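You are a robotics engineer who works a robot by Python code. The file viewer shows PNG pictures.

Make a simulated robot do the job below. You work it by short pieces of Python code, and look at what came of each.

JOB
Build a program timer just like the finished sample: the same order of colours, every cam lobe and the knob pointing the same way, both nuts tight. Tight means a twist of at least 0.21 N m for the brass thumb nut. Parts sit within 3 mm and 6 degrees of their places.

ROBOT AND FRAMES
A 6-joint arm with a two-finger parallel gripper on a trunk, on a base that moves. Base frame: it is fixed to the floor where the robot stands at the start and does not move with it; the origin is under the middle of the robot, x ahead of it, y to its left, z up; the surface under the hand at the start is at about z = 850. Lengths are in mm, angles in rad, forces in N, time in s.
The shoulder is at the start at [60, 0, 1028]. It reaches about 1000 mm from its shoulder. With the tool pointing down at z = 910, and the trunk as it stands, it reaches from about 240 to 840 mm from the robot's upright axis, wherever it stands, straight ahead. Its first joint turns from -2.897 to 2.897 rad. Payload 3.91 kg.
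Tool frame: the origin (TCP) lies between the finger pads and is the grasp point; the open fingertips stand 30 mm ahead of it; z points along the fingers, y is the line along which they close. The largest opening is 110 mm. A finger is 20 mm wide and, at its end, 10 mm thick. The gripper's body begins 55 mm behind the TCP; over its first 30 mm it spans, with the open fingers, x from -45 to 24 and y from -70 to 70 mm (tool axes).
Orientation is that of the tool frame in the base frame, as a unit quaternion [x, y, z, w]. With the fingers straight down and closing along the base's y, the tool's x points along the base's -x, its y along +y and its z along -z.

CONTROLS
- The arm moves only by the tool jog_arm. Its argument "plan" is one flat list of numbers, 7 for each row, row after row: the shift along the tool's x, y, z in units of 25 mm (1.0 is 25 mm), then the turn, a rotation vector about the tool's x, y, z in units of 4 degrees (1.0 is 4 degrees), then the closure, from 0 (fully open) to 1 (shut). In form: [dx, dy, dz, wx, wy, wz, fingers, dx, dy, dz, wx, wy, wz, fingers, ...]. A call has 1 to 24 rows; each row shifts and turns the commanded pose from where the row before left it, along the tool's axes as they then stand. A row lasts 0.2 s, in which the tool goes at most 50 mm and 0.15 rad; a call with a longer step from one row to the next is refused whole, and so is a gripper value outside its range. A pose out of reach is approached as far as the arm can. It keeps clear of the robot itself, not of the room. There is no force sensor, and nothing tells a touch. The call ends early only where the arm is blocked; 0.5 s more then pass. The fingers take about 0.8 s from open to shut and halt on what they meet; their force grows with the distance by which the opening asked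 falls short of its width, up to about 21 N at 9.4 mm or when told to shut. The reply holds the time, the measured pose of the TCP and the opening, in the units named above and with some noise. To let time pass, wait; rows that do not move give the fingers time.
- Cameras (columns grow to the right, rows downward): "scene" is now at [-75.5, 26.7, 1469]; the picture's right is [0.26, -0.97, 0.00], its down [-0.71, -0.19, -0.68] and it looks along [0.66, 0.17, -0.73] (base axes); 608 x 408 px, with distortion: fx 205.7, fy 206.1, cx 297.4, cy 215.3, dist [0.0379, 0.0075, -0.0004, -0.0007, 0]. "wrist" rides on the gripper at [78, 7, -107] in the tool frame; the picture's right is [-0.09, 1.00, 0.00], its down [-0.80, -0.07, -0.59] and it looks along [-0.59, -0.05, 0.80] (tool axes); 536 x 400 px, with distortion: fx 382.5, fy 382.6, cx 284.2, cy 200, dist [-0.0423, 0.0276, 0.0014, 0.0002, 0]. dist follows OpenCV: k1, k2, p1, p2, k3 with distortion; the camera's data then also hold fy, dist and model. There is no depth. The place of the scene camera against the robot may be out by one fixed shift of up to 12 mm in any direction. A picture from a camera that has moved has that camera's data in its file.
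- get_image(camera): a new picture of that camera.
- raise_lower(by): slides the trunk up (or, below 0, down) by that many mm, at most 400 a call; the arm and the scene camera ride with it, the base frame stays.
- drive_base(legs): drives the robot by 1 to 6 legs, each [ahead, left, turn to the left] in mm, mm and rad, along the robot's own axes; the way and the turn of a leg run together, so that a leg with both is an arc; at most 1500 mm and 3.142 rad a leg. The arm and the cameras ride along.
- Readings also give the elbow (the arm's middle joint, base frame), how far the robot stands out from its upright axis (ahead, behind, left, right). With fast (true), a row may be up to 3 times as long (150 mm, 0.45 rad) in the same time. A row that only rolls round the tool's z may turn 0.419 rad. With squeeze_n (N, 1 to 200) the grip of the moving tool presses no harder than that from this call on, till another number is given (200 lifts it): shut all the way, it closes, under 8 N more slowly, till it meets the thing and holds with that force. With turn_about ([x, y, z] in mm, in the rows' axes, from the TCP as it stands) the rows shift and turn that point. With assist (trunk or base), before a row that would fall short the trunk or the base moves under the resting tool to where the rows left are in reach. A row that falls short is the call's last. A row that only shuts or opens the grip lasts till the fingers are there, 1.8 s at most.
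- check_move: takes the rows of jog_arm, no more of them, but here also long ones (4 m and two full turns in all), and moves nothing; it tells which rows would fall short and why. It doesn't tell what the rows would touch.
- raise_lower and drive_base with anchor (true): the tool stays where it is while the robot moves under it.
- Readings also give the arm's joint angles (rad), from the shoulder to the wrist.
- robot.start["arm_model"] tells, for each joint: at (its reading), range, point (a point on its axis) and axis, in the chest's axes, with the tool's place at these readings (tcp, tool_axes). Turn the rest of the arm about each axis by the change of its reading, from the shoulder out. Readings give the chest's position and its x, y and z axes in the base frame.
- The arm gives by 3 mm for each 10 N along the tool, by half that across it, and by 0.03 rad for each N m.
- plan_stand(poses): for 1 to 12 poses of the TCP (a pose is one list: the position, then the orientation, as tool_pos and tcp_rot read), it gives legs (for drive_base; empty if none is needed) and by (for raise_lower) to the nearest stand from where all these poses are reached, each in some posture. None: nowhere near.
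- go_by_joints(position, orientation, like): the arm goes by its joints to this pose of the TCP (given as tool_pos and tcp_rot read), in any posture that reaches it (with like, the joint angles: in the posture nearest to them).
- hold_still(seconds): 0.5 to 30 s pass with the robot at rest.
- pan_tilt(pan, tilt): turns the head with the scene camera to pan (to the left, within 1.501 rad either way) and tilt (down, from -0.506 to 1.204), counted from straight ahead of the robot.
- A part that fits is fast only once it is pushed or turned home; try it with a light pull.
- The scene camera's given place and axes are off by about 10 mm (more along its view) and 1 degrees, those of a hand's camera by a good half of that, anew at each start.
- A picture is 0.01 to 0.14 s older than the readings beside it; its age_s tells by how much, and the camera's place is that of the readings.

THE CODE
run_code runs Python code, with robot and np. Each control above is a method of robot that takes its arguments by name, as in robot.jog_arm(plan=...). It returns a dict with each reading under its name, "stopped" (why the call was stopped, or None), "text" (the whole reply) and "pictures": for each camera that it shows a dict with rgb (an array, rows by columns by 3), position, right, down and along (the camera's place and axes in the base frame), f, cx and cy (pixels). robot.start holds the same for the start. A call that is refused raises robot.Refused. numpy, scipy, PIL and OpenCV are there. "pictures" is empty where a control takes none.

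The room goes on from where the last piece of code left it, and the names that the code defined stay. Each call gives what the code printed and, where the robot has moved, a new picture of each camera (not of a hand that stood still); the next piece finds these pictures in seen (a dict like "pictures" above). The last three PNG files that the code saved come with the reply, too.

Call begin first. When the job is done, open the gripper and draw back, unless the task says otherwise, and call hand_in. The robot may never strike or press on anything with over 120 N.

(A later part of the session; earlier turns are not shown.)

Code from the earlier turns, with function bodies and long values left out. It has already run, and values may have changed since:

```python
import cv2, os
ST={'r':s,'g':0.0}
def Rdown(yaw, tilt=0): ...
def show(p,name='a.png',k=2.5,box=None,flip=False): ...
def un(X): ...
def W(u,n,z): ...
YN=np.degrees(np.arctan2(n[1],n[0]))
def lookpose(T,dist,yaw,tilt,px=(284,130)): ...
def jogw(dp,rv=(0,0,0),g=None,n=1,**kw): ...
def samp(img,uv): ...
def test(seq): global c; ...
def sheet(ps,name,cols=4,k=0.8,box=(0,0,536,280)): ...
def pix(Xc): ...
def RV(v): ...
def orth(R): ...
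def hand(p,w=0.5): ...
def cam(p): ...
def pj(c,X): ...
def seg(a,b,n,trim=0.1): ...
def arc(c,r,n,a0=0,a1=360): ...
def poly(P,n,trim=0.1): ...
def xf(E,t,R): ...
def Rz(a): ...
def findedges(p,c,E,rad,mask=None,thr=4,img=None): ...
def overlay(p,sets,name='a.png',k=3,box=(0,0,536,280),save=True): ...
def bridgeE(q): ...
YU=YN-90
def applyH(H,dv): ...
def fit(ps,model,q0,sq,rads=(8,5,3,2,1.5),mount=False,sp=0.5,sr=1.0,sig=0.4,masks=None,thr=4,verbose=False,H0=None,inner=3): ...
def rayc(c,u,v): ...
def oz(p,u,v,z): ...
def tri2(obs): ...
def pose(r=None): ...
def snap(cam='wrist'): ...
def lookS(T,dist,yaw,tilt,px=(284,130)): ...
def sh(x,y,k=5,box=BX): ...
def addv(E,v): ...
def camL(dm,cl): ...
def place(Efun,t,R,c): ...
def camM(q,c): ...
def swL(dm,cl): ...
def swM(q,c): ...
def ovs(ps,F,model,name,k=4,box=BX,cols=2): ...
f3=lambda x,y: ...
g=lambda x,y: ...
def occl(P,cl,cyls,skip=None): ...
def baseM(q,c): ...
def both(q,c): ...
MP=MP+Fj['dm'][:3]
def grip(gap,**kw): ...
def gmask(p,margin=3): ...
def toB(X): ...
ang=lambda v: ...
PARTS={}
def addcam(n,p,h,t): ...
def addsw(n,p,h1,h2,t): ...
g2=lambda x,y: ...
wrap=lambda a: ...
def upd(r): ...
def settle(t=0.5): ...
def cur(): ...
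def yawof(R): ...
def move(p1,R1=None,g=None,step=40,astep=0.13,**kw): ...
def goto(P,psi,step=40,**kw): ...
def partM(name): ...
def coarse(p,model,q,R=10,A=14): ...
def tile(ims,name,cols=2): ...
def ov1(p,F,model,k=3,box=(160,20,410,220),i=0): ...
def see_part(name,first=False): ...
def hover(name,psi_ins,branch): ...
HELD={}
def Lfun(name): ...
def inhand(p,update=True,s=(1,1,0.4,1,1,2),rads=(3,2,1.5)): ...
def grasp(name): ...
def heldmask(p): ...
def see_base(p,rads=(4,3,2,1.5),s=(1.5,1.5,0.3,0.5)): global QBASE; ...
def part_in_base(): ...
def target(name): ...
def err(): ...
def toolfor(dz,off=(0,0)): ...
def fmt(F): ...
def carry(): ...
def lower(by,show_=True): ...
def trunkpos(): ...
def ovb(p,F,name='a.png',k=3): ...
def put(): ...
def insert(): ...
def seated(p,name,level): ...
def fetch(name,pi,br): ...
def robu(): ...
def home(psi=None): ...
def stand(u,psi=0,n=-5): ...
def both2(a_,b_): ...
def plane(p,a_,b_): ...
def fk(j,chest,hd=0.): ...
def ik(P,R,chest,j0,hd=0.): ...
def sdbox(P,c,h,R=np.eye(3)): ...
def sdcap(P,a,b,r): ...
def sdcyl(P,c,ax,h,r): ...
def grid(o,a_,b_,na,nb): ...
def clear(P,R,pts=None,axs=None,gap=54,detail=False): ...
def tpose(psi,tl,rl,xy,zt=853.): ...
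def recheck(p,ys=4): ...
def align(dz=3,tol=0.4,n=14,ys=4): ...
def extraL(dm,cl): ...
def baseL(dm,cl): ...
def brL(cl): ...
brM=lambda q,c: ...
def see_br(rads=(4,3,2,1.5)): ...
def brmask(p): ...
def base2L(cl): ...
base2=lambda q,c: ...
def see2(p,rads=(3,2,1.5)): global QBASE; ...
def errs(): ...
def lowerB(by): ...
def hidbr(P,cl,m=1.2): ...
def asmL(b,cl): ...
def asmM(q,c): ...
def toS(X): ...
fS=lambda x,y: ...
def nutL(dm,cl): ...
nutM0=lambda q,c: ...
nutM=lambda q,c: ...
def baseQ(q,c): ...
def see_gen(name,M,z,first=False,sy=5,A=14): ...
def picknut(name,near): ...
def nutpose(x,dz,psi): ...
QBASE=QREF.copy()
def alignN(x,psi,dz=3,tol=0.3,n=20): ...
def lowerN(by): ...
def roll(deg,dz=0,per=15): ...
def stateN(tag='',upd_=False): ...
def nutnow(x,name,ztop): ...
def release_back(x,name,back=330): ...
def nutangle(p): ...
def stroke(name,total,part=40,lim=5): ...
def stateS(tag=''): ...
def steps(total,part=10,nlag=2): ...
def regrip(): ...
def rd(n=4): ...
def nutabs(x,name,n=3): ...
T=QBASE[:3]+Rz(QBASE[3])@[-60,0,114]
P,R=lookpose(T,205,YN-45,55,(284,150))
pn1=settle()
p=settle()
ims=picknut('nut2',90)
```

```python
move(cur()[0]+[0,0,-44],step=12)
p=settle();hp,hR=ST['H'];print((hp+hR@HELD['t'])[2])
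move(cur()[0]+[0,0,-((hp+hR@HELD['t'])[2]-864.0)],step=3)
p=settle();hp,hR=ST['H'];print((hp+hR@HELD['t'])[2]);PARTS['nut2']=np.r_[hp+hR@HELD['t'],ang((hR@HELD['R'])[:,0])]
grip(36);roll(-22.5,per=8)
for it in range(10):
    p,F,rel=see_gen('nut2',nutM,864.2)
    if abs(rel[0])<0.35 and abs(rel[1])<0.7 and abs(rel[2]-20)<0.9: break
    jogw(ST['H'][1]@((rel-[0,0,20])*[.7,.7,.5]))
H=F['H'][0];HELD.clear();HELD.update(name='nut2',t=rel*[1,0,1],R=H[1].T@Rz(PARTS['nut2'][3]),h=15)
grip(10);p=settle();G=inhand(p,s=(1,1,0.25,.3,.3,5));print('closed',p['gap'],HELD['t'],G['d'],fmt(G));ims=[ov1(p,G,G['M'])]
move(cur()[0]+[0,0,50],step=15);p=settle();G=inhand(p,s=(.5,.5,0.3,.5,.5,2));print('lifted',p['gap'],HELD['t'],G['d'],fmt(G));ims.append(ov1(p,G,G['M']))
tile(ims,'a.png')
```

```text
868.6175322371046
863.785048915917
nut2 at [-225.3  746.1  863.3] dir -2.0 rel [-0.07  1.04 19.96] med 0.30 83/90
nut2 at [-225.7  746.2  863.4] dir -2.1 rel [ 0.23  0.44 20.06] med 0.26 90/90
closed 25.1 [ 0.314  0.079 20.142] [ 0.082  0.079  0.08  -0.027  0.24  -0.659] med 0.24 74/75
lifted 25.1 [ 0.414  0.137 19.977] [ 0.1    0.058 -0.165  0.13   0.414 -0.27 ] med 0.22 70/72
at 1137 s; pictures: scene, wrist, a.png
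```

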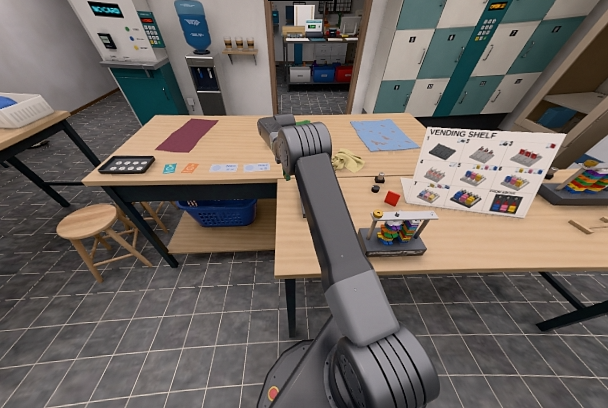

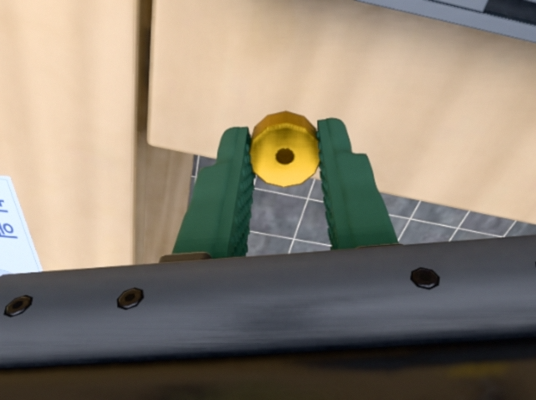

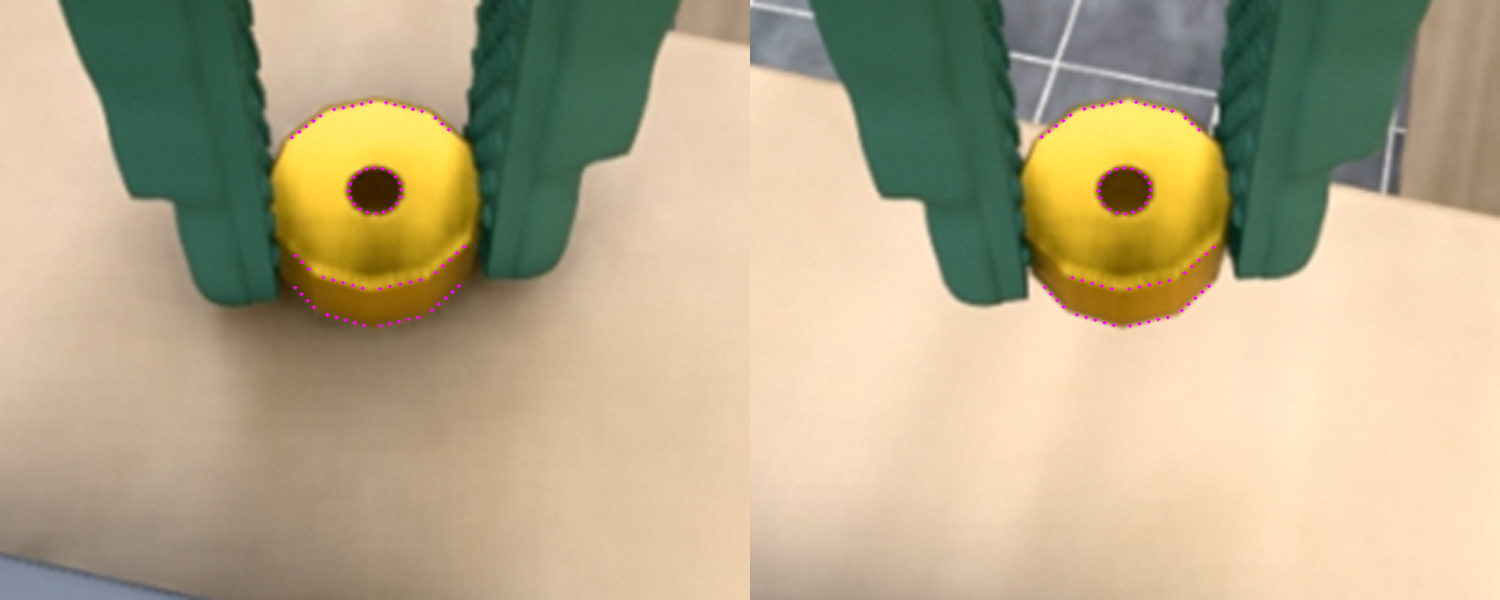

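```python
move(np.r_[cur()[0][:2],1085],step=25)
goto(W(-50,520,1085),120,step=30)
Pn=nutpose(104,20,130);print(un(Pn))
goto(np.r_[Pn[:2],1085],130,step=25)
p=settle();G=recheck(p);print(p['gap'],HELD['t'],p['J'])
p,F,e=alignN(104,130,dz=3)
tile([ov1(p,G,G['M']),ov1(p,F,baseQ)],'a.png')
```

```text
[ 214.864  398.976 1071.387]
tight [ 0.03 -0.03 -0.02  0.05  0.14 -0.45] med 0.29 58/72 loose [ 0.59  0.02 -1.17  0.21  1.23 -0.73] med 0.33 65/72
25.1 [ 0.442  0.107 19.954] [-0.246, 0.408, 0.0, 1.445, -0.003, 1.292, -2.768]
0 med 0.10 62/72 err [ 0.56 -0.34  4.86  0.86 -0.19]
1 med 0.11 64/73 err [-0.48 -0.62  3.24  0.87 -0.24]
2 med 0.12 63/73 err [-0.05  0.24  3.65  0.84 -0.25]
at 1149 s; pictures: scene, wrist, a.png
```

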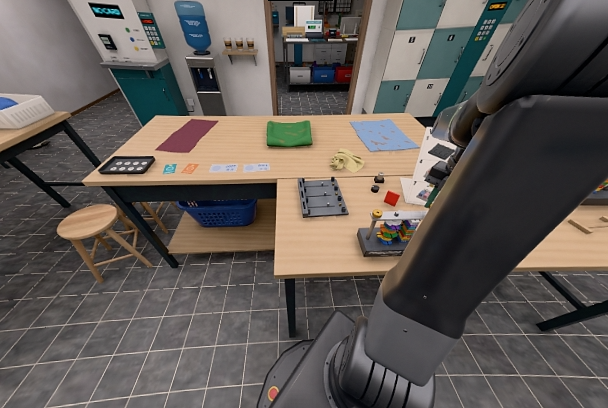

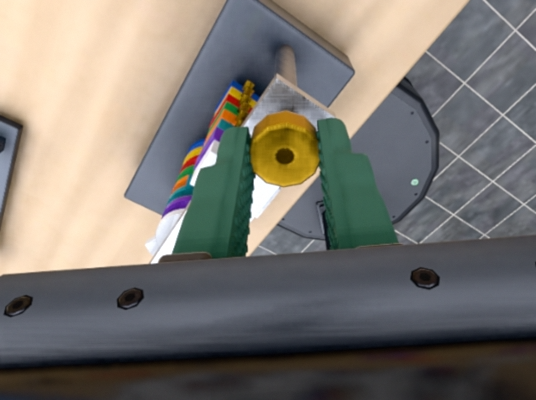

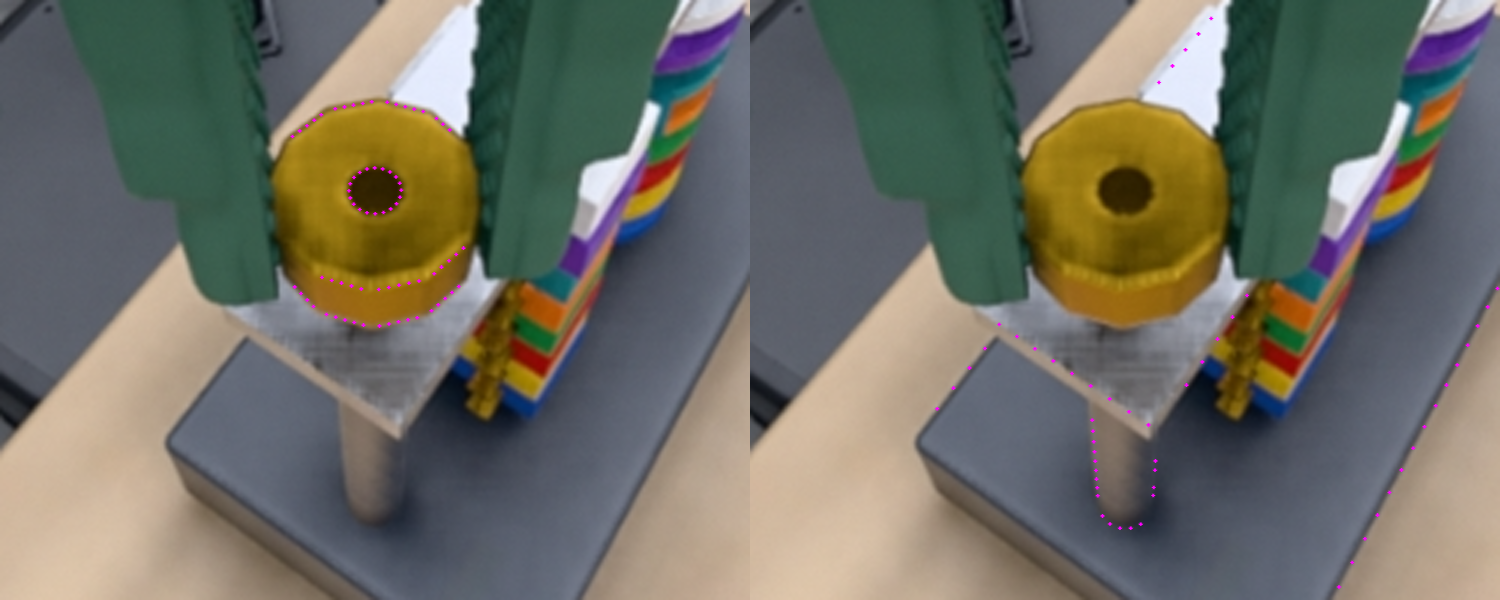

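```python
ps=[]
for by in (-3,-2,-2,-2,-2):
    p,e,G=lowerN(by);ps.append(p)
    print('   top',toB(ST['H'][0]+ST['H'][1]@G['t']).round(2))
    if np.abs(G['d'][:3]).max()>0.9: break
sheet(ps,'a.png',cols=3,k=3,box=(215,75,355,195))
```

```text
trunk -3 None med 0.10 61/70 err [ 0.57  0.11  0.76  0.84 -0.24] slip [ 0.29  0.1  -0.8  -0.33  1.31 -0.4 ] med 0.32 67/72 hand z 1052.55 [-0.243, 0.445, 0.0, 1.497, 0.002, 1.197, -2.773]
   top [105.08   0.16 141.35]
trunk -2 None med 0.14 66/73 err [-0.02 -0.16 -2.1   0.85 -0.2 ] slip [ 0.6   0.13 -1.29 -0.13  0.58 -1.07] med 0.38 63/71 hand z 1049.41 [-0.243, 0.442, 0.0, 1.496, 0.002, 1.201, -2.773]
   top [104.75   0.06 139.  ]
at 1151 s; pictures: scene, wrist, a.png
```

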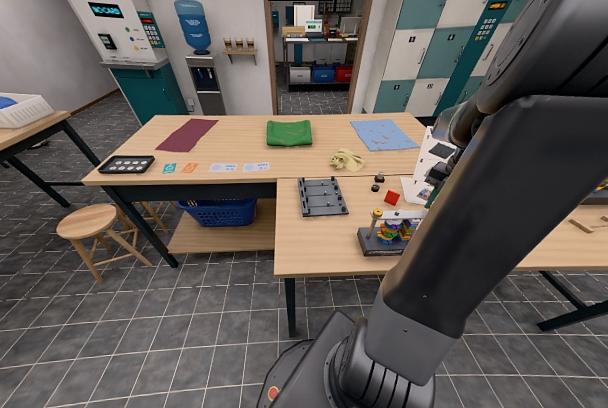

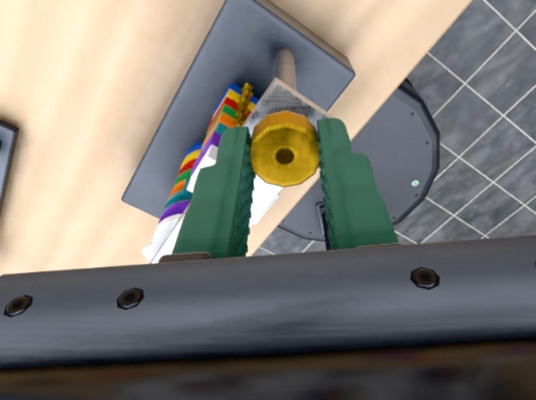

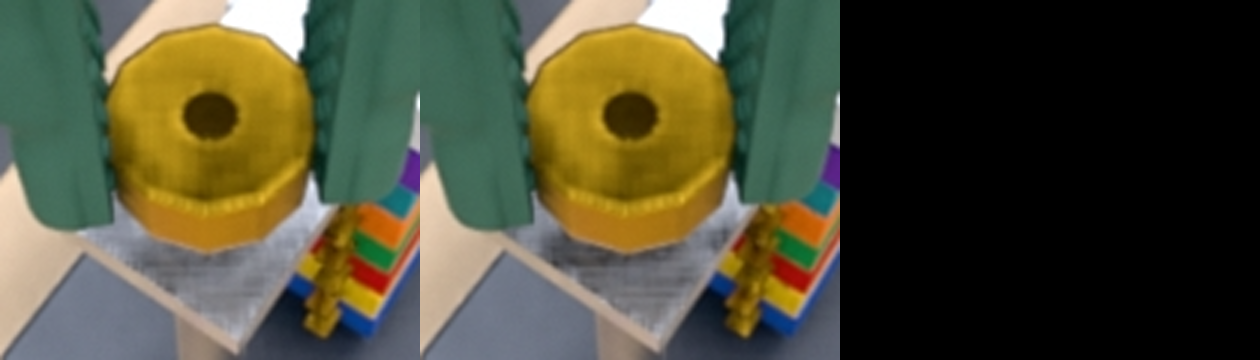

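```python
for by in (-2,-2,-2):
    p,e,G=lowerN(by);ps.append(p)
    print('   top',toB(ST['H'][0]+ST['H'][1]@HELD['t']).round(2))
    if np.abs(G['d'][:3]).max()>2: break
sheet(ps,'a.png',cols=3,k=3,box=(215,75,355,195))
```

```text
trunk -2 None med 0.11 61/72 err [ 0.12 -0.55 -2.56  0.9  -0.21] slip [ 0.64  0.14 -1.33 -0.16  0.72 -0.79] med 0.39 62/71 hand z 1049.19 [-0.241, 0.443, 0.0, 1.497, 0.002, 1.199, -2.775]
   top [104.35  -0.61 137.23]
trunk -2 None med 0.09 60/73 err [-0.18 -0.57 -5.12  1.01 -0.11] slip [ 0.9   0.14 -1.72  0.21  0.27 -0.77] med 0.37 69/71 hand z 1046.79 [-0.243, 0.445, 0.0, 1.496, 0.002, 1.203, -2.775]
   top [104.08  -0.6  134.68]
trunk -2 None med 0.13 57/69 err [-0.4  -0.68 -7.84  0.9  -0.2 ] slip [ 0.84  0.13 -1.68  0.21  0.13 -1.03] med 0.34 70/71 hand z 1043.69 [-0.243, 0.442, 0.0, 1.497, 0.002, 1.201, -2.773]
   top [103.84  -0.73 131.96]
at 1155 s; pictures: scene, wrist, a.png
```

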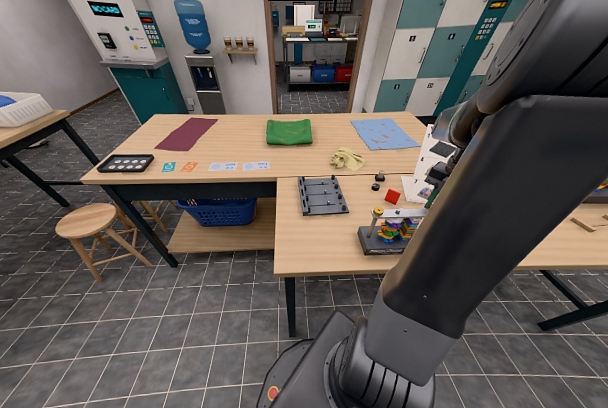

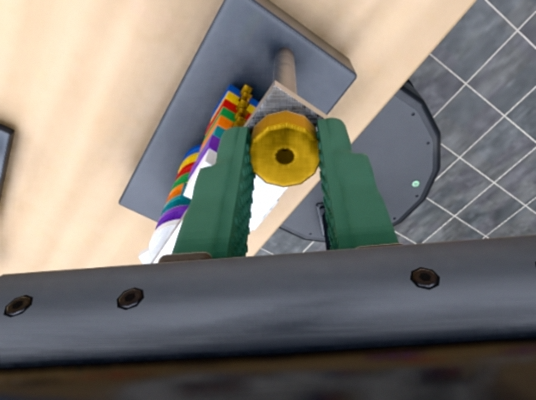

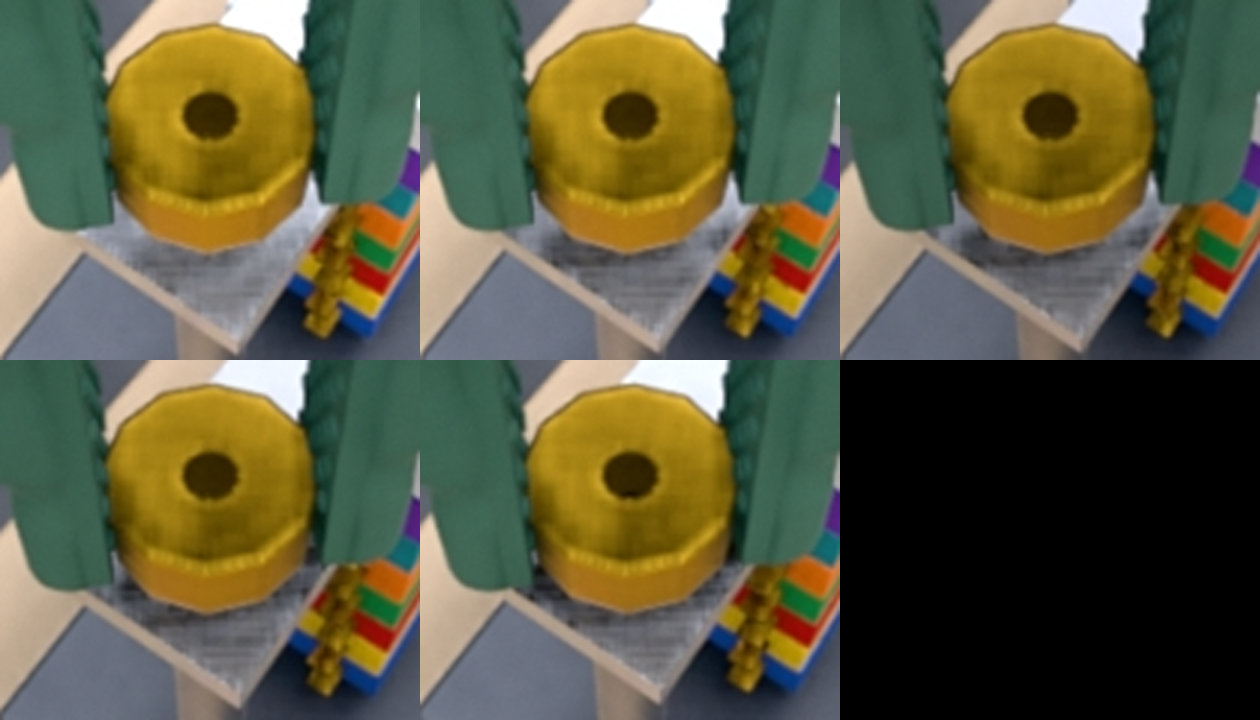

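```python
p,e,G=lowerN(-1.5);ps=[p]
print('   top',toB(ST['H'][0]+ST['H'][1]@HELD['t']).round(2))
for k in range(7):
    roll(45,dz=45/360,per=10);p,a_,t=stateS();ps.append(p);print('    top',toB(ST['H'][0]+ST['H'][1]@t).round(2),t.round(2))
    if p['gap']>26.3: break
sheet(ps,'a.png',cols=4,k=2.6,box=(215,75,355,195))
```

```text
trunk -1.5 None med 0.13 60/70 err [-0.8  -0.64 -9.11  0.96  0.02] slip [ 0.79  0.1  -1.62  0.21 -0.04 -1.17] med 0.35 66/71 hand z 1042.52 [-0.243, 0.443, 0.0, 1.497, 0.002, 1.201, -2.772]
   top [103.45  -0.63 130.68]
 psi 85.0 nut lag -2.1 sc 0.16 gap 25.1 yawlag 0.01 j 42.65 J6 28.79 z 1042.7 baseyaw 0.22
    top [103.56   0.27 131.78] [ 0.67  0.16 19.18]
 psi 40.0 nut lag -0.8 sc 0.24 gap 25.1 yawlag 0.01 j 42.73 J6 28.81 z 1042.1 baseyaw 0.42
    top [103.6    0.34 131.61] [ 0.67  0.11 19.23]
 psi -5.0 nut lag 0.2 sc 0.14 gap 25.1 yawlag 0.23 j 42.98 J6 29.12 z 1042.3 baseyaw 0.24
    top [104.04   0.96 130.48] [ 0.58  0.1  19.91]
 psi -50.0 nut lag 6.7 sc 0.29 gap 25.1 yawlag -0.08 j 42.57 J6 28.69 z 1042.7 baseyaw 0.38
    top [104.15   0.37 131.77] [ 0.86  0.16 19.42]
 psi -95.0 nut lag 0.6 sc 0.28 gap 25.1 yawlag -0.07 j 42.67 J6 28.71 z 1042.0 baseyaw 0.30
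    top [104.12   0.32 131.94] [ 1.18  0.18 18.71]
 psi -140.0 nut lag -0.3 sc 0.14 gap 25.1 yawlag -0.14 j 42.59 J6 28.50 z 1041.8 baseyaw 0.06
    top [104.45   0.36 130.96] [ 0.79  0.16 19.65]
 psi -185.0 nut lag -3.3 sc 0.17 gap 25.1 yawlag 360.05 j 42.63 J6 28.58 z 1041.8 baseyaw 0.00
    top [103.89  -0.1  130.29] [ 0.68  0.14 19.68]
at 1169 s; pictures: scene, wrist, a.png
```

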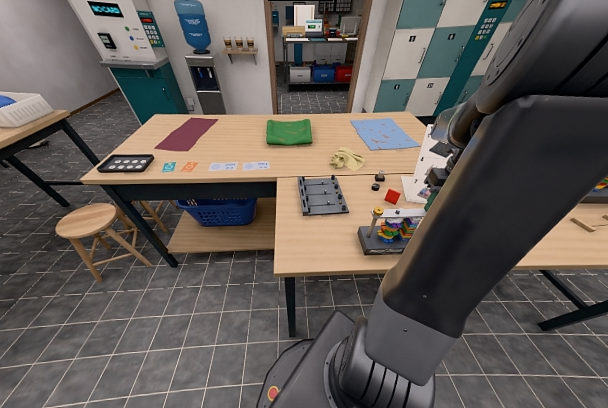

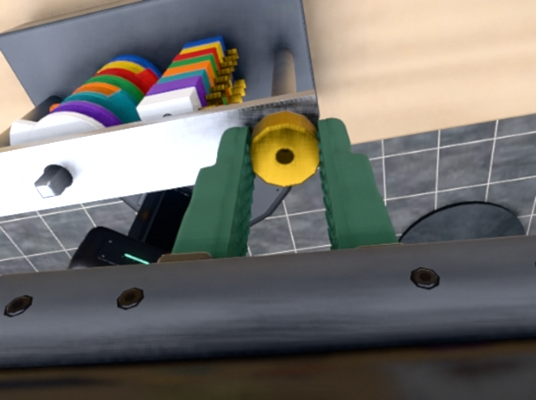

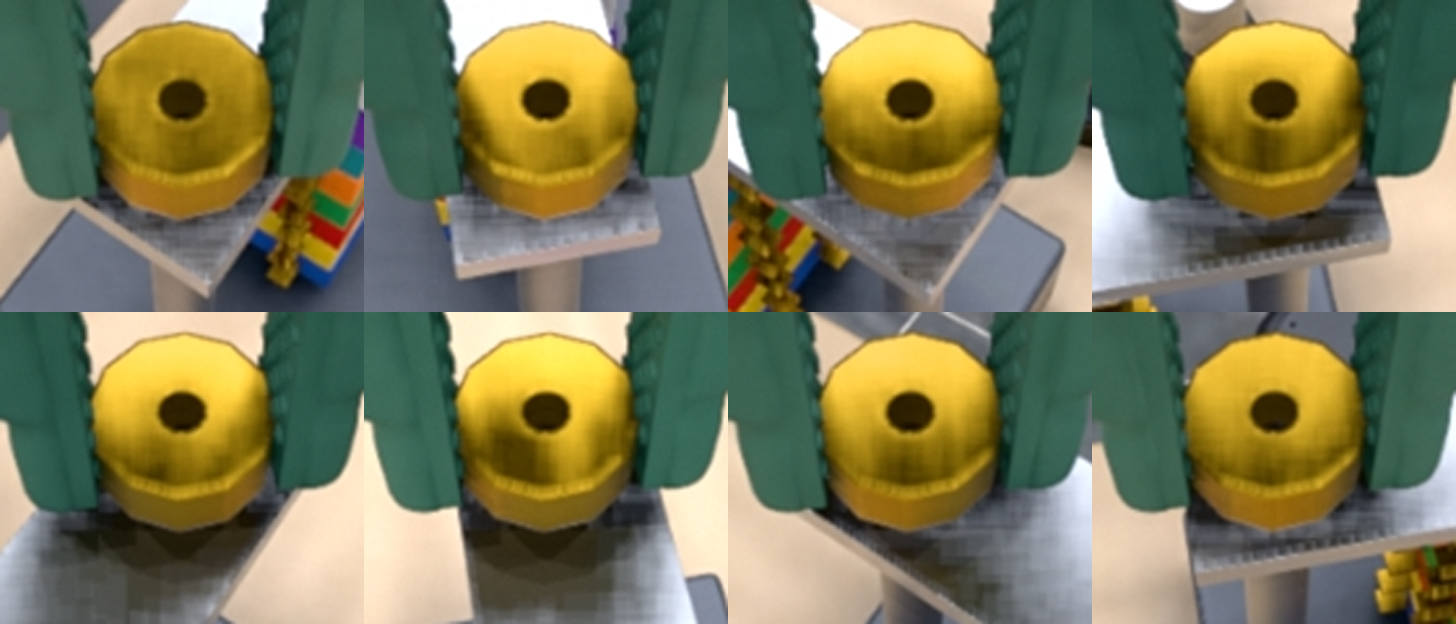

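```python
HELD['t']=t.copy();HELD['R']=HELD['R']@Rz(a_)
hp,hR=ST['H'];top=hp+hR@HELD['t'];PARTS['nut2']=np.r_[top,ang((hR@HELD['R'])[:,0])]
grip(37);p0_,G,rel,da=nutnow(104,'nut2',131);ims=[ov1(p0_,G,nutM)]
roll(-315,per=22);p,G,rel,da=nutnow(104,'nut2',131);ims.append(ov1(p,G,nutM))
tile(ims,'a.png')
def enh(p,box=(270,140,300,170),k=16,g=0.5):
    a=p['rgb'][box[1]:box[3],box[0]:box[2]][::-1,::-1].astype(float)/255
    return cv2.resize((a**g*255).astype(np.uint8),None,fx=k,fy=k,interpolation=cv2.INTER_CUBIC)
tile([enh(ps[0]),enh(ps[-1]),enh(p0_),enh(p)],'b.png',4)
```

```text
nut [104.08   0.17 131.01] rel [-1.08 -0.22 19.6 ] flat off 6.3 med 0.24 80/95 base med 0.17 74/83 2.73
nut [104.01   0.2  132.86] rel [ 0.4  -0.06 18.06] flat off -7.6 med 0.18 75/85 base med 0.13 55/70 -2.773
at 1174 s; pictures: scene, wrist, a.png, b.png
```

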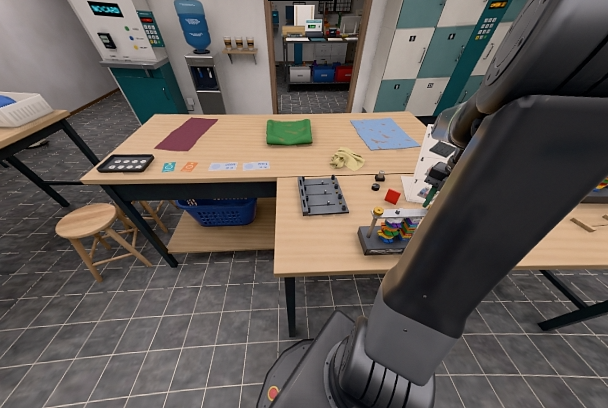

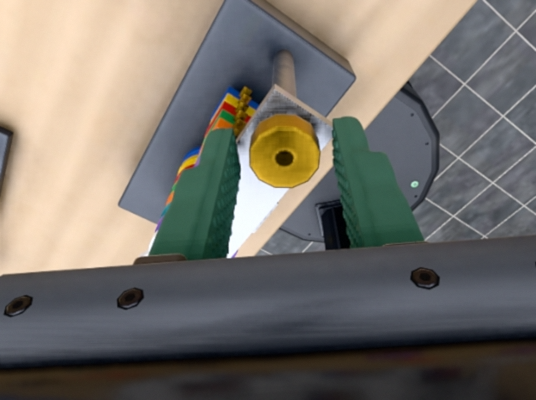

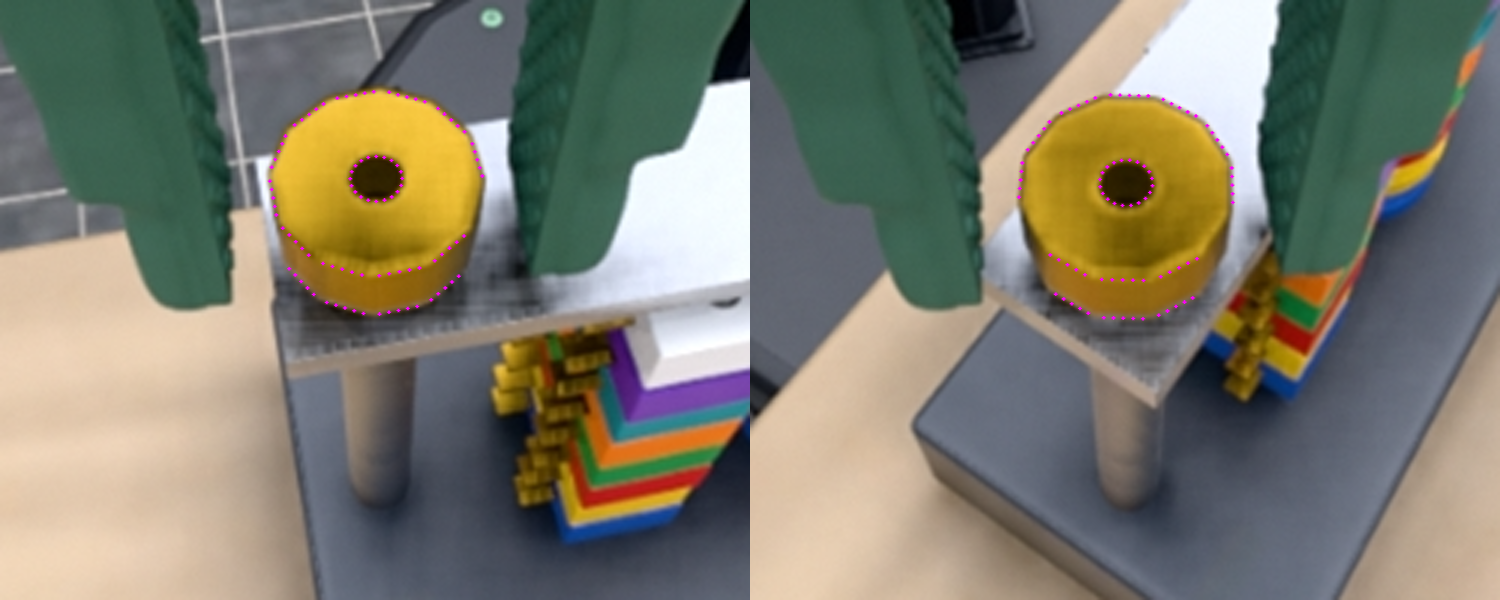

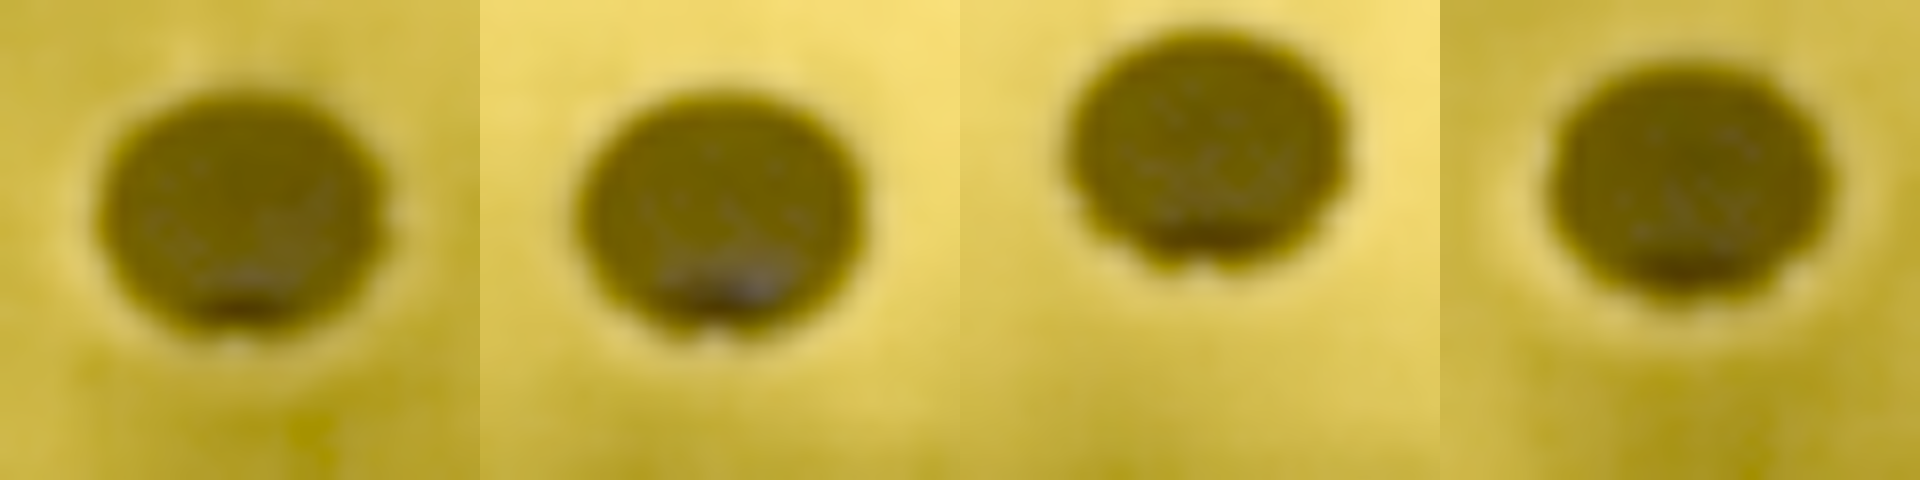

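```python
def centre(x,name,zt,relz=19.3):
    for it in range(10):
        p,G,rel,da=nutnow(x,name,zt)
        if abs(rel[0])<0.45 and abs(rel[1])<0.45 and abs(rel[2]-relz)<1.3: break
        jogw(ST['H'][1]@((rel-[0,0,relz])*[.7,.7,.6]))
    H=ST['H'];HELD.update(t=rel.copy(),R=H[1].T@Rz(PARTS[name][3]));return p,G
def run315(x,name,zt,ps):
    p,G=centre(x,name,zt);ps.append(p);regrip();prev=0;done=0
    for k in range(7):
        roll(45,dz=45/360,per=10);done+=45;p,a_,t=stateS();HELD['t']=t.copy()
        if abs(a_)>9 or p['gap']>26.3: print('LAG?');HELD['R']=HELD['R']@Rz(a_);return False,done
    HELD['R']=HELD['R']@Rz(a_);hp,hR=ST['H'];PARTS[name]=np.r_[hp+hR@HELD['t'],ang((hR@HELD['R'])[:,0])];print('top',toB(PARTS[name][:3]).round(2))
    grip(37);roll(-315,per=22);return True,done
pq=[]
for zt in (132.3,131.5):
    ok,done=run315(104,'nut2',zt,pq)
    if not ok: break
pq.append(settle())
tile([enh(p,g=.7,k=12) for p in pq],'b.png',4)
```

```text
nut [104.39   0.15 132.53] rel [ 0.27 -0.07 18.29] flat off -7.7 med 0.22 75/85 base med 0.17 61/75 -2.773
[ 0.4   0.27 -0.35  0.    0.01 -0.55] 25.0 [ 0.667  0.205 17.943]
 psi 85.0 nut lag -1.6 sc 0.09 gap 25.0 yawlag -0.13 j 42.67 J6 28.79 z 1042.7 baseyaw 0.16
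 psi 40.0 nut lag -1.8 sc 0.22 gap 25.0 yawlag -0.09 j 42.67 J6 28.93 z 1042.1 baseyaw 0.24
 psi -5.0 nut lag -2.8 sc 0.23 gap 25.0 yawlag -0.12 j 42.64 J6 28.89 z 1042.6 baseyaw 0.13
 psi -50.0 nut lag 0.6 sc 0.09 gap 25.0 yawlag -0.14 j 42.68 J6 28.80 z 1042.2 baseyaw 0.21
 psi -95.0 nut lag -0.2 sc 0.09 gap 25.0 yawlag 0.21 j 43.03 J6 29.11 z 1041.0 baseyaw 0.16
 psi -140.0 nut lag -3.7 sc 0.31 gap 25.0 yawlag 0.20 j 42.94 J6 29.02 z 1041.8 baseyaw -0.05
 psi -185.0 nut lag -0.6 sc 0.13 gap 25.0 yawlag 360.14 j 42.85 J6 28.93 z 1041.7 baseyaw -0.14
top [103.63   0.76 131.14]
nut [103.11   0.23 132.87] rel [ 1.1   0.67 17.87] flat off 6.6 med 0.19 81/89 base med 0.11 44/72 -2.777
nut [104.41   0.13 131.74] rel [ 0.31  0.25 20.22] flat off 6.2 med 0.20 89/90 base med 0.11 67/75 -2.777
[-0.31 -0.08 -0.4   0.01  0.   -0.92] 25.2 [ 0.002  0.172 19.816]
 psi 85.0 nut lag 1.5 sc 0.16 gap 25.2 yawlag -0.01 j 42.71 J6 28.79 z 1043.1 baseyaw 0.24
 psi 40.0 nut lag 0.7 sc 0.22 gap 25.2 yawlag -0.08 j 42.78 J6 28.81 z 1042.5 baseyaw 0.17
 psi -5.0 nut lag -1.4 sc 0.23 gap 25.2 yawlag 0.19 j 42.88 J6 28.89 z 1042.2 baseyaw 0.13
 psi -50.0 nut lag 1.5 sc 0.18 gap 25.2 yawlag 0.25 j 42.97 J6 29.09 z 1042.4 baseyaw 0.24
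 psi -95.0 nut lag 2.2 sc 0.12 gap 25.2 yawlag -0.04 j 42.63 J6 28.71 z 1043.1 baseyaw 0.25
 psi -140.0 nut lag 1.0 sc 0.28 gap 25.2 yawlag 0.06 j 42.71 J6 28.79 z 1042.3 baseyaw -0.06
 psi -185.0 nut lag 1.3 sc 0.12 gap 25.2 yawlag 360.07 j 42.84 J6 29.10 z 1042.2 baseyaw -0.09
top [103.92   0.59 130.16]
at 1213 s; pictures: scene, wrist, b.png
```

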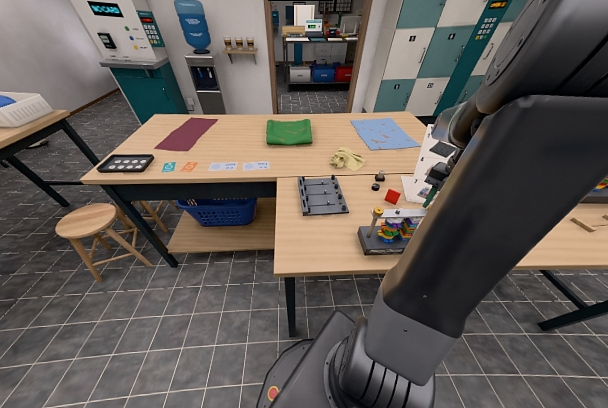

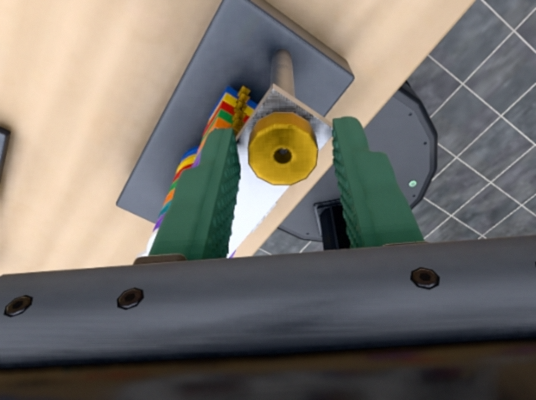

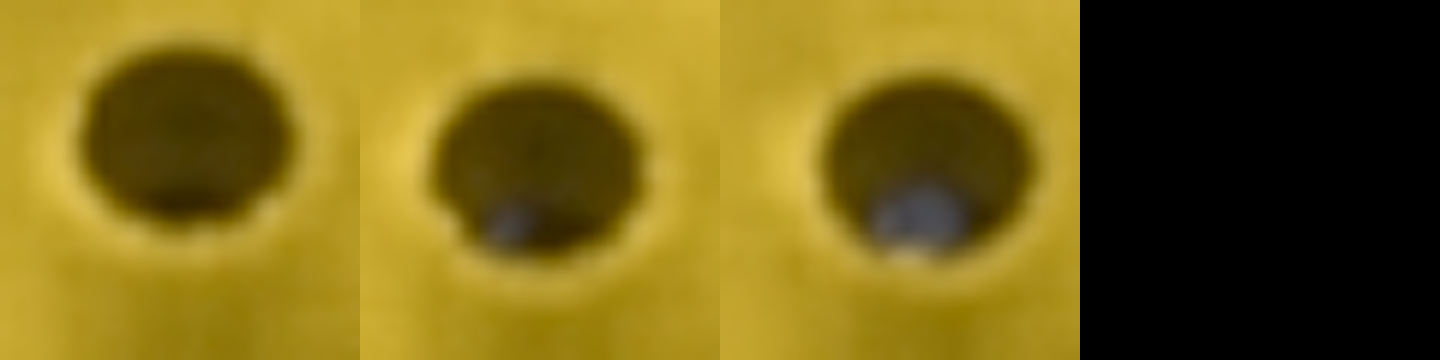

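```python
for zt in (131,130.2,129.7):
    ok,done=run315(104,'nut2',zt,pq)
    if not ok: break
pq.append(settle());print(ok,done)
tile([enh(p,g=.7,k=12) for p in pq],'b.png',4)
```

```text
nut [104.42  -0.04 131.01] rel [ 0.41 -0.73 20.05] flat off -7.4 med 0.19 81/85 base med 0.12 54/75 -2.775
nut [104.27  -0.14 130.08] rel [ 0.18  0.   19.66] flat off -7.5 med 0.16 79/85 base med 0.18 66/76 -2.773
[-0.04  0.22  0.09  0.01  0.    0.33] 25.4 [ 0.137  0.226 19.742]
 psi 85.0 nut lag 2.2 sc 0.19 gap 25.4 yawlag -0.30 j 42.43 J6 28.39 z 1042.7 baseyaw 0.01
 psi 40.0 nut lag -1.9 sc 0.21 gap 25.4 yawlag 0.13 j 42.78 J6 28.70 z 1043.2 baseyaw 0.24
 psi -5.0 nut lag -3.3 sc 0.23 gap 25.4 yawlag -0.24 j 42.53 J6 28.49 z 1042.9 baseyaw 0.06
 psi -50.0 nut lag -0.2 sc 0.13 gap 25.4 yawlag -0.01 j 42.80 J6 28.92 z 1042.8 baseyaw 0.11
 psi -95.0 nut lag -0.7 sc 0.12 gap 25.4 yawlag 0.01 j 42.80 J6 28.82 z 1042.4 baseyaw 0.06
 psi -140.0 nut lag -4.5 sc 0.33 gap 25.4 yawlag -0.45 j 42.37 J6 28.39 z 1042.5 baseyaw -0.13
 psi -185.0 nut lag -2.6 sc 0.13 gap 25.4 yawlag 359.89 j 42.58 J6 28.70 z 1041.5 baseyaw -0.12
top [103.98   0.63 129.22]
nut [104.39   0.04 130.17] rel [-0.26  0.31 21.26] flat off 6.0 med 0.22 83/90 base med 0.30 44/66 -2.773
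nut [104.31   0.16 129.72] rel [ 0.17  0.36 19.92] flat off 5.7 med 0.21 85/90 base med 0.18 62/70 -2.772
[-0.69 -0.12  0.13 -0.   -0.    0.42] 25.3 [-0.526  0.239 20.053]
 psi 85.0 nut lag -0.5 sc 0.19 gap 25.3 yawlag -0.06 j 42.63 J6 28.50 z 1041.9 baseyaw 0.20
 psi 40.0 nut lag 0.8 sc 0.19 gap 25.3 yawlag 0.17 j 42.91 J6 28.93 z 1042.9 baseyaw 0.22
 psi -5.0 nut lag 1.2 sc 0.27 gap 25.3 yawlag -0.17 j 42.57 J6 28.61 z 1043.3 baseyaw 0.11
 psi -50.0 nut lag 1.2 sc 0.14 gap 25.3 yawlag -0.01 j 42.78 J6 28.92 z 1041.9 baseyaw 0.16
 psi -95.0 nut lag 1.6 sc 0.15 gap 25.3 yawlag 0.02 j 42.82 J6 28.88 z 1041.6 baseyaw 0.15
 psi -140.0 nut lag 5.1 sc 0.34 gap 25.3 yawlag 0.07 j 42.78 J6 28.90 z 1042.1 baseyaw -0.05
 psi -185.0 nut lag 3.0 sc 0.16 gap 25.4 yawlag 360.36 j 43.09 J6 29.21 z 1041.7 baseyaw -0.04
top [104.08   0.62 128.75]
nut [104.1   -0.01 128.89] rel [ 0.42 -0.37 20.32] flat off -4.7 med 0.19 72/85 base med 0.18 69/77 -2.773
[ 0.07  0.59  0.01  0.    0.   -1.06] 25.3 [ 0.497  0.224 20.338]
 psi 85.0 nut lag 2.0 sc 0.15 gap 26.5 yawlag 0.05 j 42.67 J6 28.90 z 1042.0 baseyaw 0.04
LAG?
False 45
at 1258 s; pictures: scene, wrist, b.png
```

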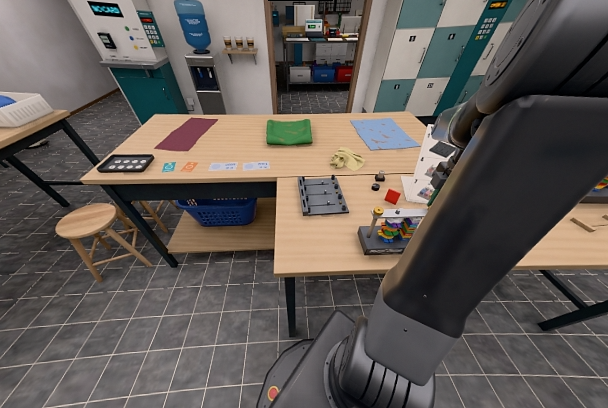

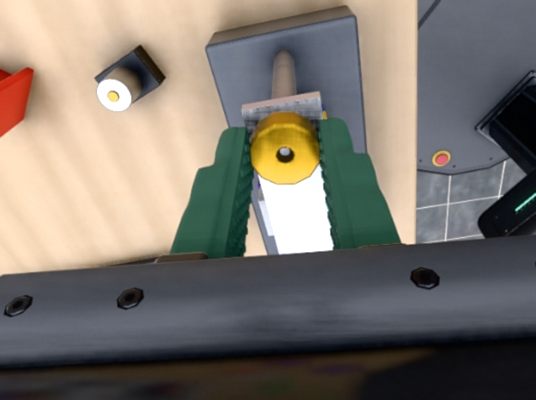

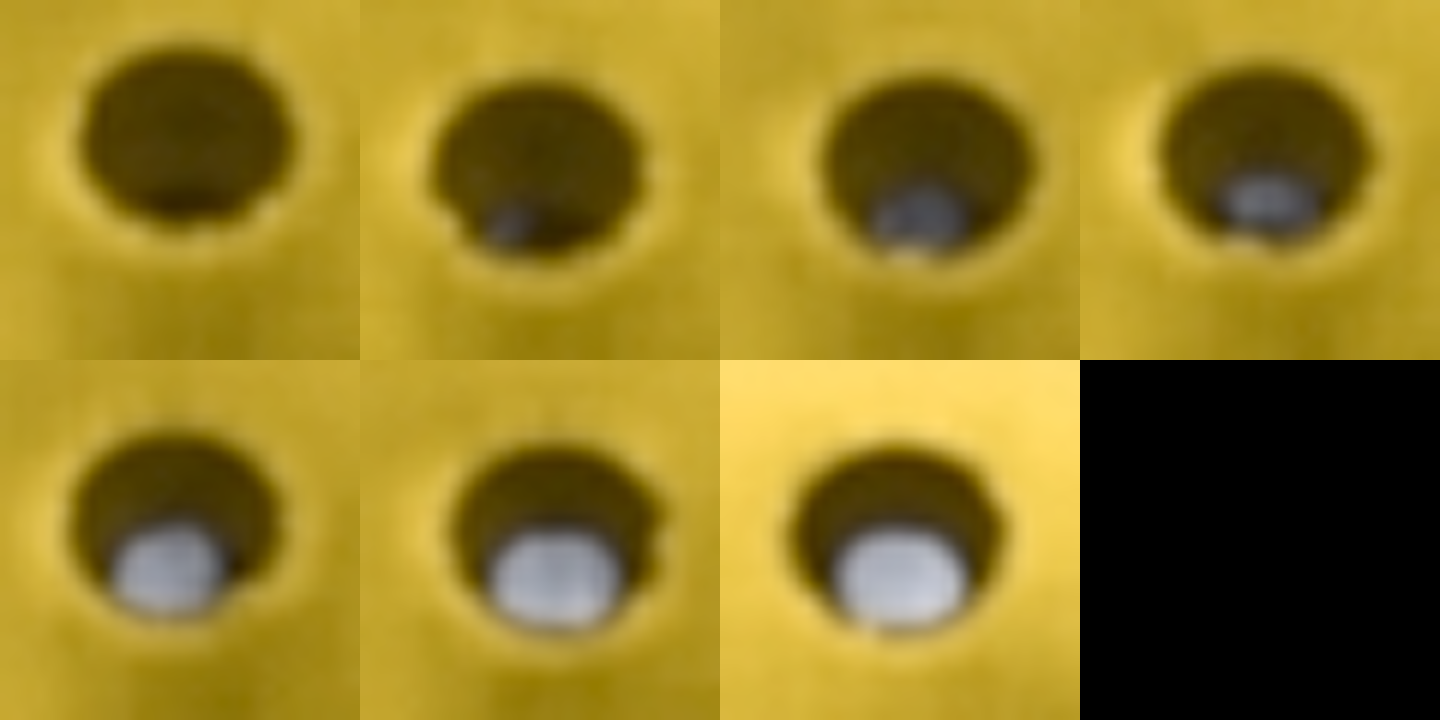

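```python
ps=[]
for k in range(24):
    roll(5);p,a_,t=stateS();ps.append(p)
grip(37);roll(-135,per=22);p,G,rel=nutabs(104,'nut2');ims=[ov1(p,G,nutM)];print(ST['psi'])
tile(ims,'a.png',1)
```

```text
psi 80.0 nut lag 6.1 sc 0.18 gap 26.1 yawlag -0.01 j 42.74 J6 28.98 z 1040.9 baseyaw -0.14
 psi 75.0 nut lag 9.4 sc 0.20 gap 25.2 yawlag 0.45 j 43.16 J6 29.39 z 1042.4 baseyaw -0.31
 psi 70.0 nut lag 13.5 sc 0.19 gap 25.3 yawlag 0.39 j 43.13 J6 29.01 z 1042.8 baseyaw -0.23
 psi 65.0 nut lag -11.1 sc 0.23 gap 26.0 yawlag 0.23 j 42.89 J6 28.91 z 1042.0 baseyaw 0.20
 psi 60.0 nut lag -7.6 sc 0.23 gap 26.5 yawlag 0.59 j 43.31 J6 29.32 z 1042.6 baseyaw 0.18
 psi 55.0 nut lag -2.3 sc 0.21 gap 26.9 yawlag 0.08 j 42.80 J6 29.00 z 1042.9 baseyaw -0.01
 psi 50.0 nut lag 4.0 sc 0.24 gap 27.0 yawlag 0.33 j 43.26 J6 29.30 z 1042.9 baseyaw 0.11
 psi 45.0 nut lag 6.2 sc 0.25 gap 27.0 yawlag 0.29 j 43.11 J6 29.03 z 1043.2 baseyaw -0.00
 psi 40.0 nut lag 11.1 sc 0.20 gap 26.9 yawlag 0.40 j 43.18 J6 29.21 z 1042.9 baseyaw 0.14
 psi 35.0 nut lag -12.9 sc 0.25 gap 26.5 yawlag 0.44 j 43.15 J6 29.23 z 1041.9 baseyaw 0.05
 psi 30.0 nut lag -7.7 sc 0.28 gap 25.7 yawlag -0.17 j 42.69 J6 28.73 z 1041.8 baseyaw 0.04
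 psi 25.0 nut lag -3.0 sc 0.24 gap 25.3 yawlag 0.42 j 43.14 J6 29.37 z 1042.1 baseyaw -0.24
 psi 20.0 nut lag -4.7 sc 0.31 gap 25.8 yawlag 0.29 j 43.04 J6 29.27 z 1042.6 baseyaw -0.29
 psi 15.0 nut lag 7.7 sc 0.31 gap 26.3 yawlag 0.24 j 43.06 J6 29.18 z 1043.4 baseyaw -0.27
 psi 10.0 nut lag 8.6 sc 0.27 gap 26.6 yawlag 0.14 j 43.04 J6 29.02 z 1043.4 baseyaw -0.24
 psi 5.0 nut lag -11.7 sc 0.31 gap 27.3 yawlag 0.11 j 42.86 J6 28.98 z 1043.1 baseyaw -0.26
 psi 0.0 nut lag -6.3 sc 0.24 gap 27.0 yawlag 0.48 j 43.20 J6 29.28 z 1043.2 baseyaw -0.19
 psi -5.0 nut lag -6.6 sc 0.22 gap 26.9 yawlag 0.28 j 43.06 J6 29.18 z 1042.5 baseyaw -0.07
 psi -10.0 nut lag -1.7 sc 0.25 gap 26.6 yawlag -0.04 j 42.66 J6 28.62 z 1042.0 baseyaw -0.04
 psi -15.0 nut lag 5.6 sc 0.22 gap 26.2 yawlag 0.12 j 42.89 J6 28.92 z 1042.1 baseyaw -0.02
 psi -20.0 nut lag 9.8 sc 0.17 gap 25.2 yawlag 0.14 j 42.85 J6 28.88 z 1041.9 baseyaw 0.00
 psi -25.0 nut lag 14.6 sc 0.15 gap 25.4 yawlag 0.25 j 43.01 J6 29.13 z 1042.1 baseyaw 0.11
 psi -30.0 nut lag -11.1 sc 0.16 gap 26.2 yawlag 0.28 j 42.96 J6 29.20 z 1041.9 baseyaw 0.08
 psi -35.0 nut lag -10.9 sc 0.18 gap 26.5 yawlag 0.18 j 42.85 J6 28.81 z 1042.7 baseyaw 0.04
abs [5.5 2.  8.9] rel [ 1.78  0.6  20.8 ] top [103.96   0.21 129.87] base [113.64 399.56 891.68] 0.21
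100
at 1287 s; pictures: scene, wrist, a.png
```

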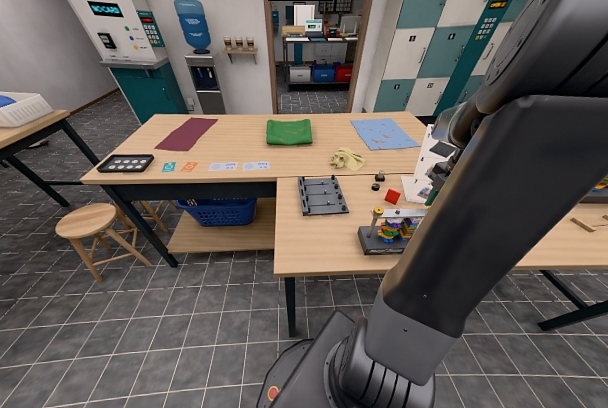

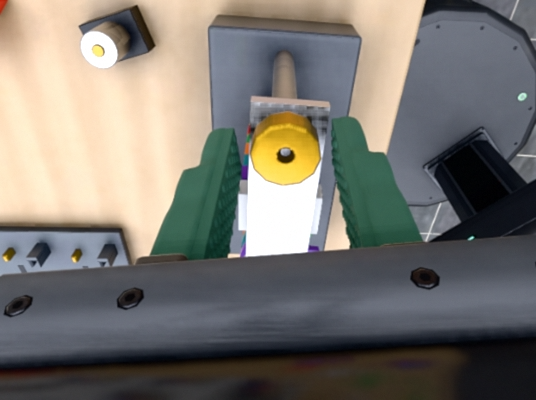

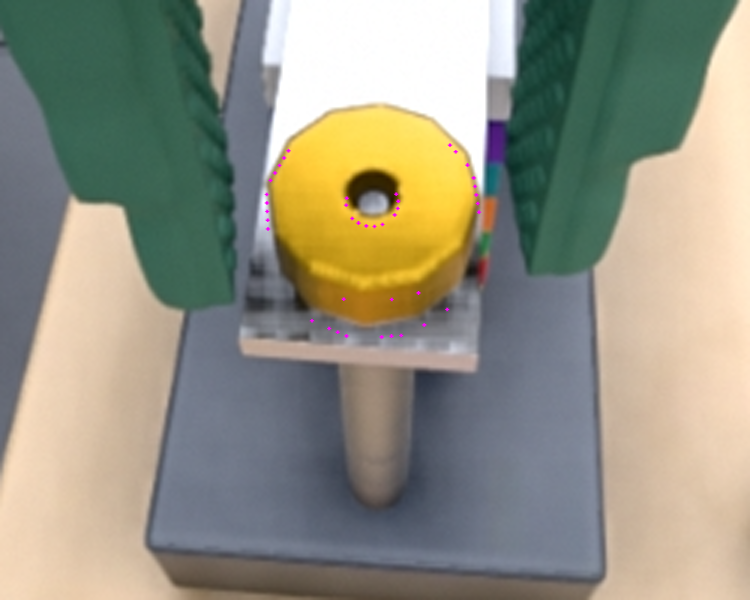

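```python
roll(-30);QBASE[:2]=W(111.8,399.3,0)[:2]
p=settle();F=see_base(p);print(fmt(F),un(QBASE[:3]),QBASE[3]-YU)
p,G,rel=nutabs(104,'nut2');ims=[ov1(p,G,nutM)]
if np.abs(rel-[0,0,19.5]).max()>0.6: jogw(ST['H'][1]@((rel-[0,0,19.5])*[.8,.8,.8]))
p,G,rel=nutabs(104,'nut2',1)
grip(0);roll(180,per=8);p,a_,t=stateS()
grip(37);roll(-180,per=22);p,G,rel=nutabs(104,'nut2');ims.append(ov1(p,G,nutM))
tile(ims,'a.png')
```

```text
med 0.12 64/70 [112.18  399.672 891.811] 0.08227496180627725
abs [13.2 13.6 13.5] rel [-0.31  0.22 20.68] top [104.2    0.2  129.35] base [112.22 399.68 891.82] 0.03
abs [13.5] rel [ 0.37  0.67 19.85] top [104.2    0.12 129.11] base [112.64 400.09 891.77] 0.07
 psi -50.0 nut lag -1.4 sc 0.15 gap 27.0 yawlag -0.03 j 42.72 J6 28.97 z 1041.3 baseyaw 0.08
abs [11.5 12.2 12. ] rel [ 1.39 -0.01 19.6 ] top [104.23   0.03 129.3 ] base [112.17 399.83 891.85] 0.07
at 1302 s; pictures: scene, wrist, a.png
```

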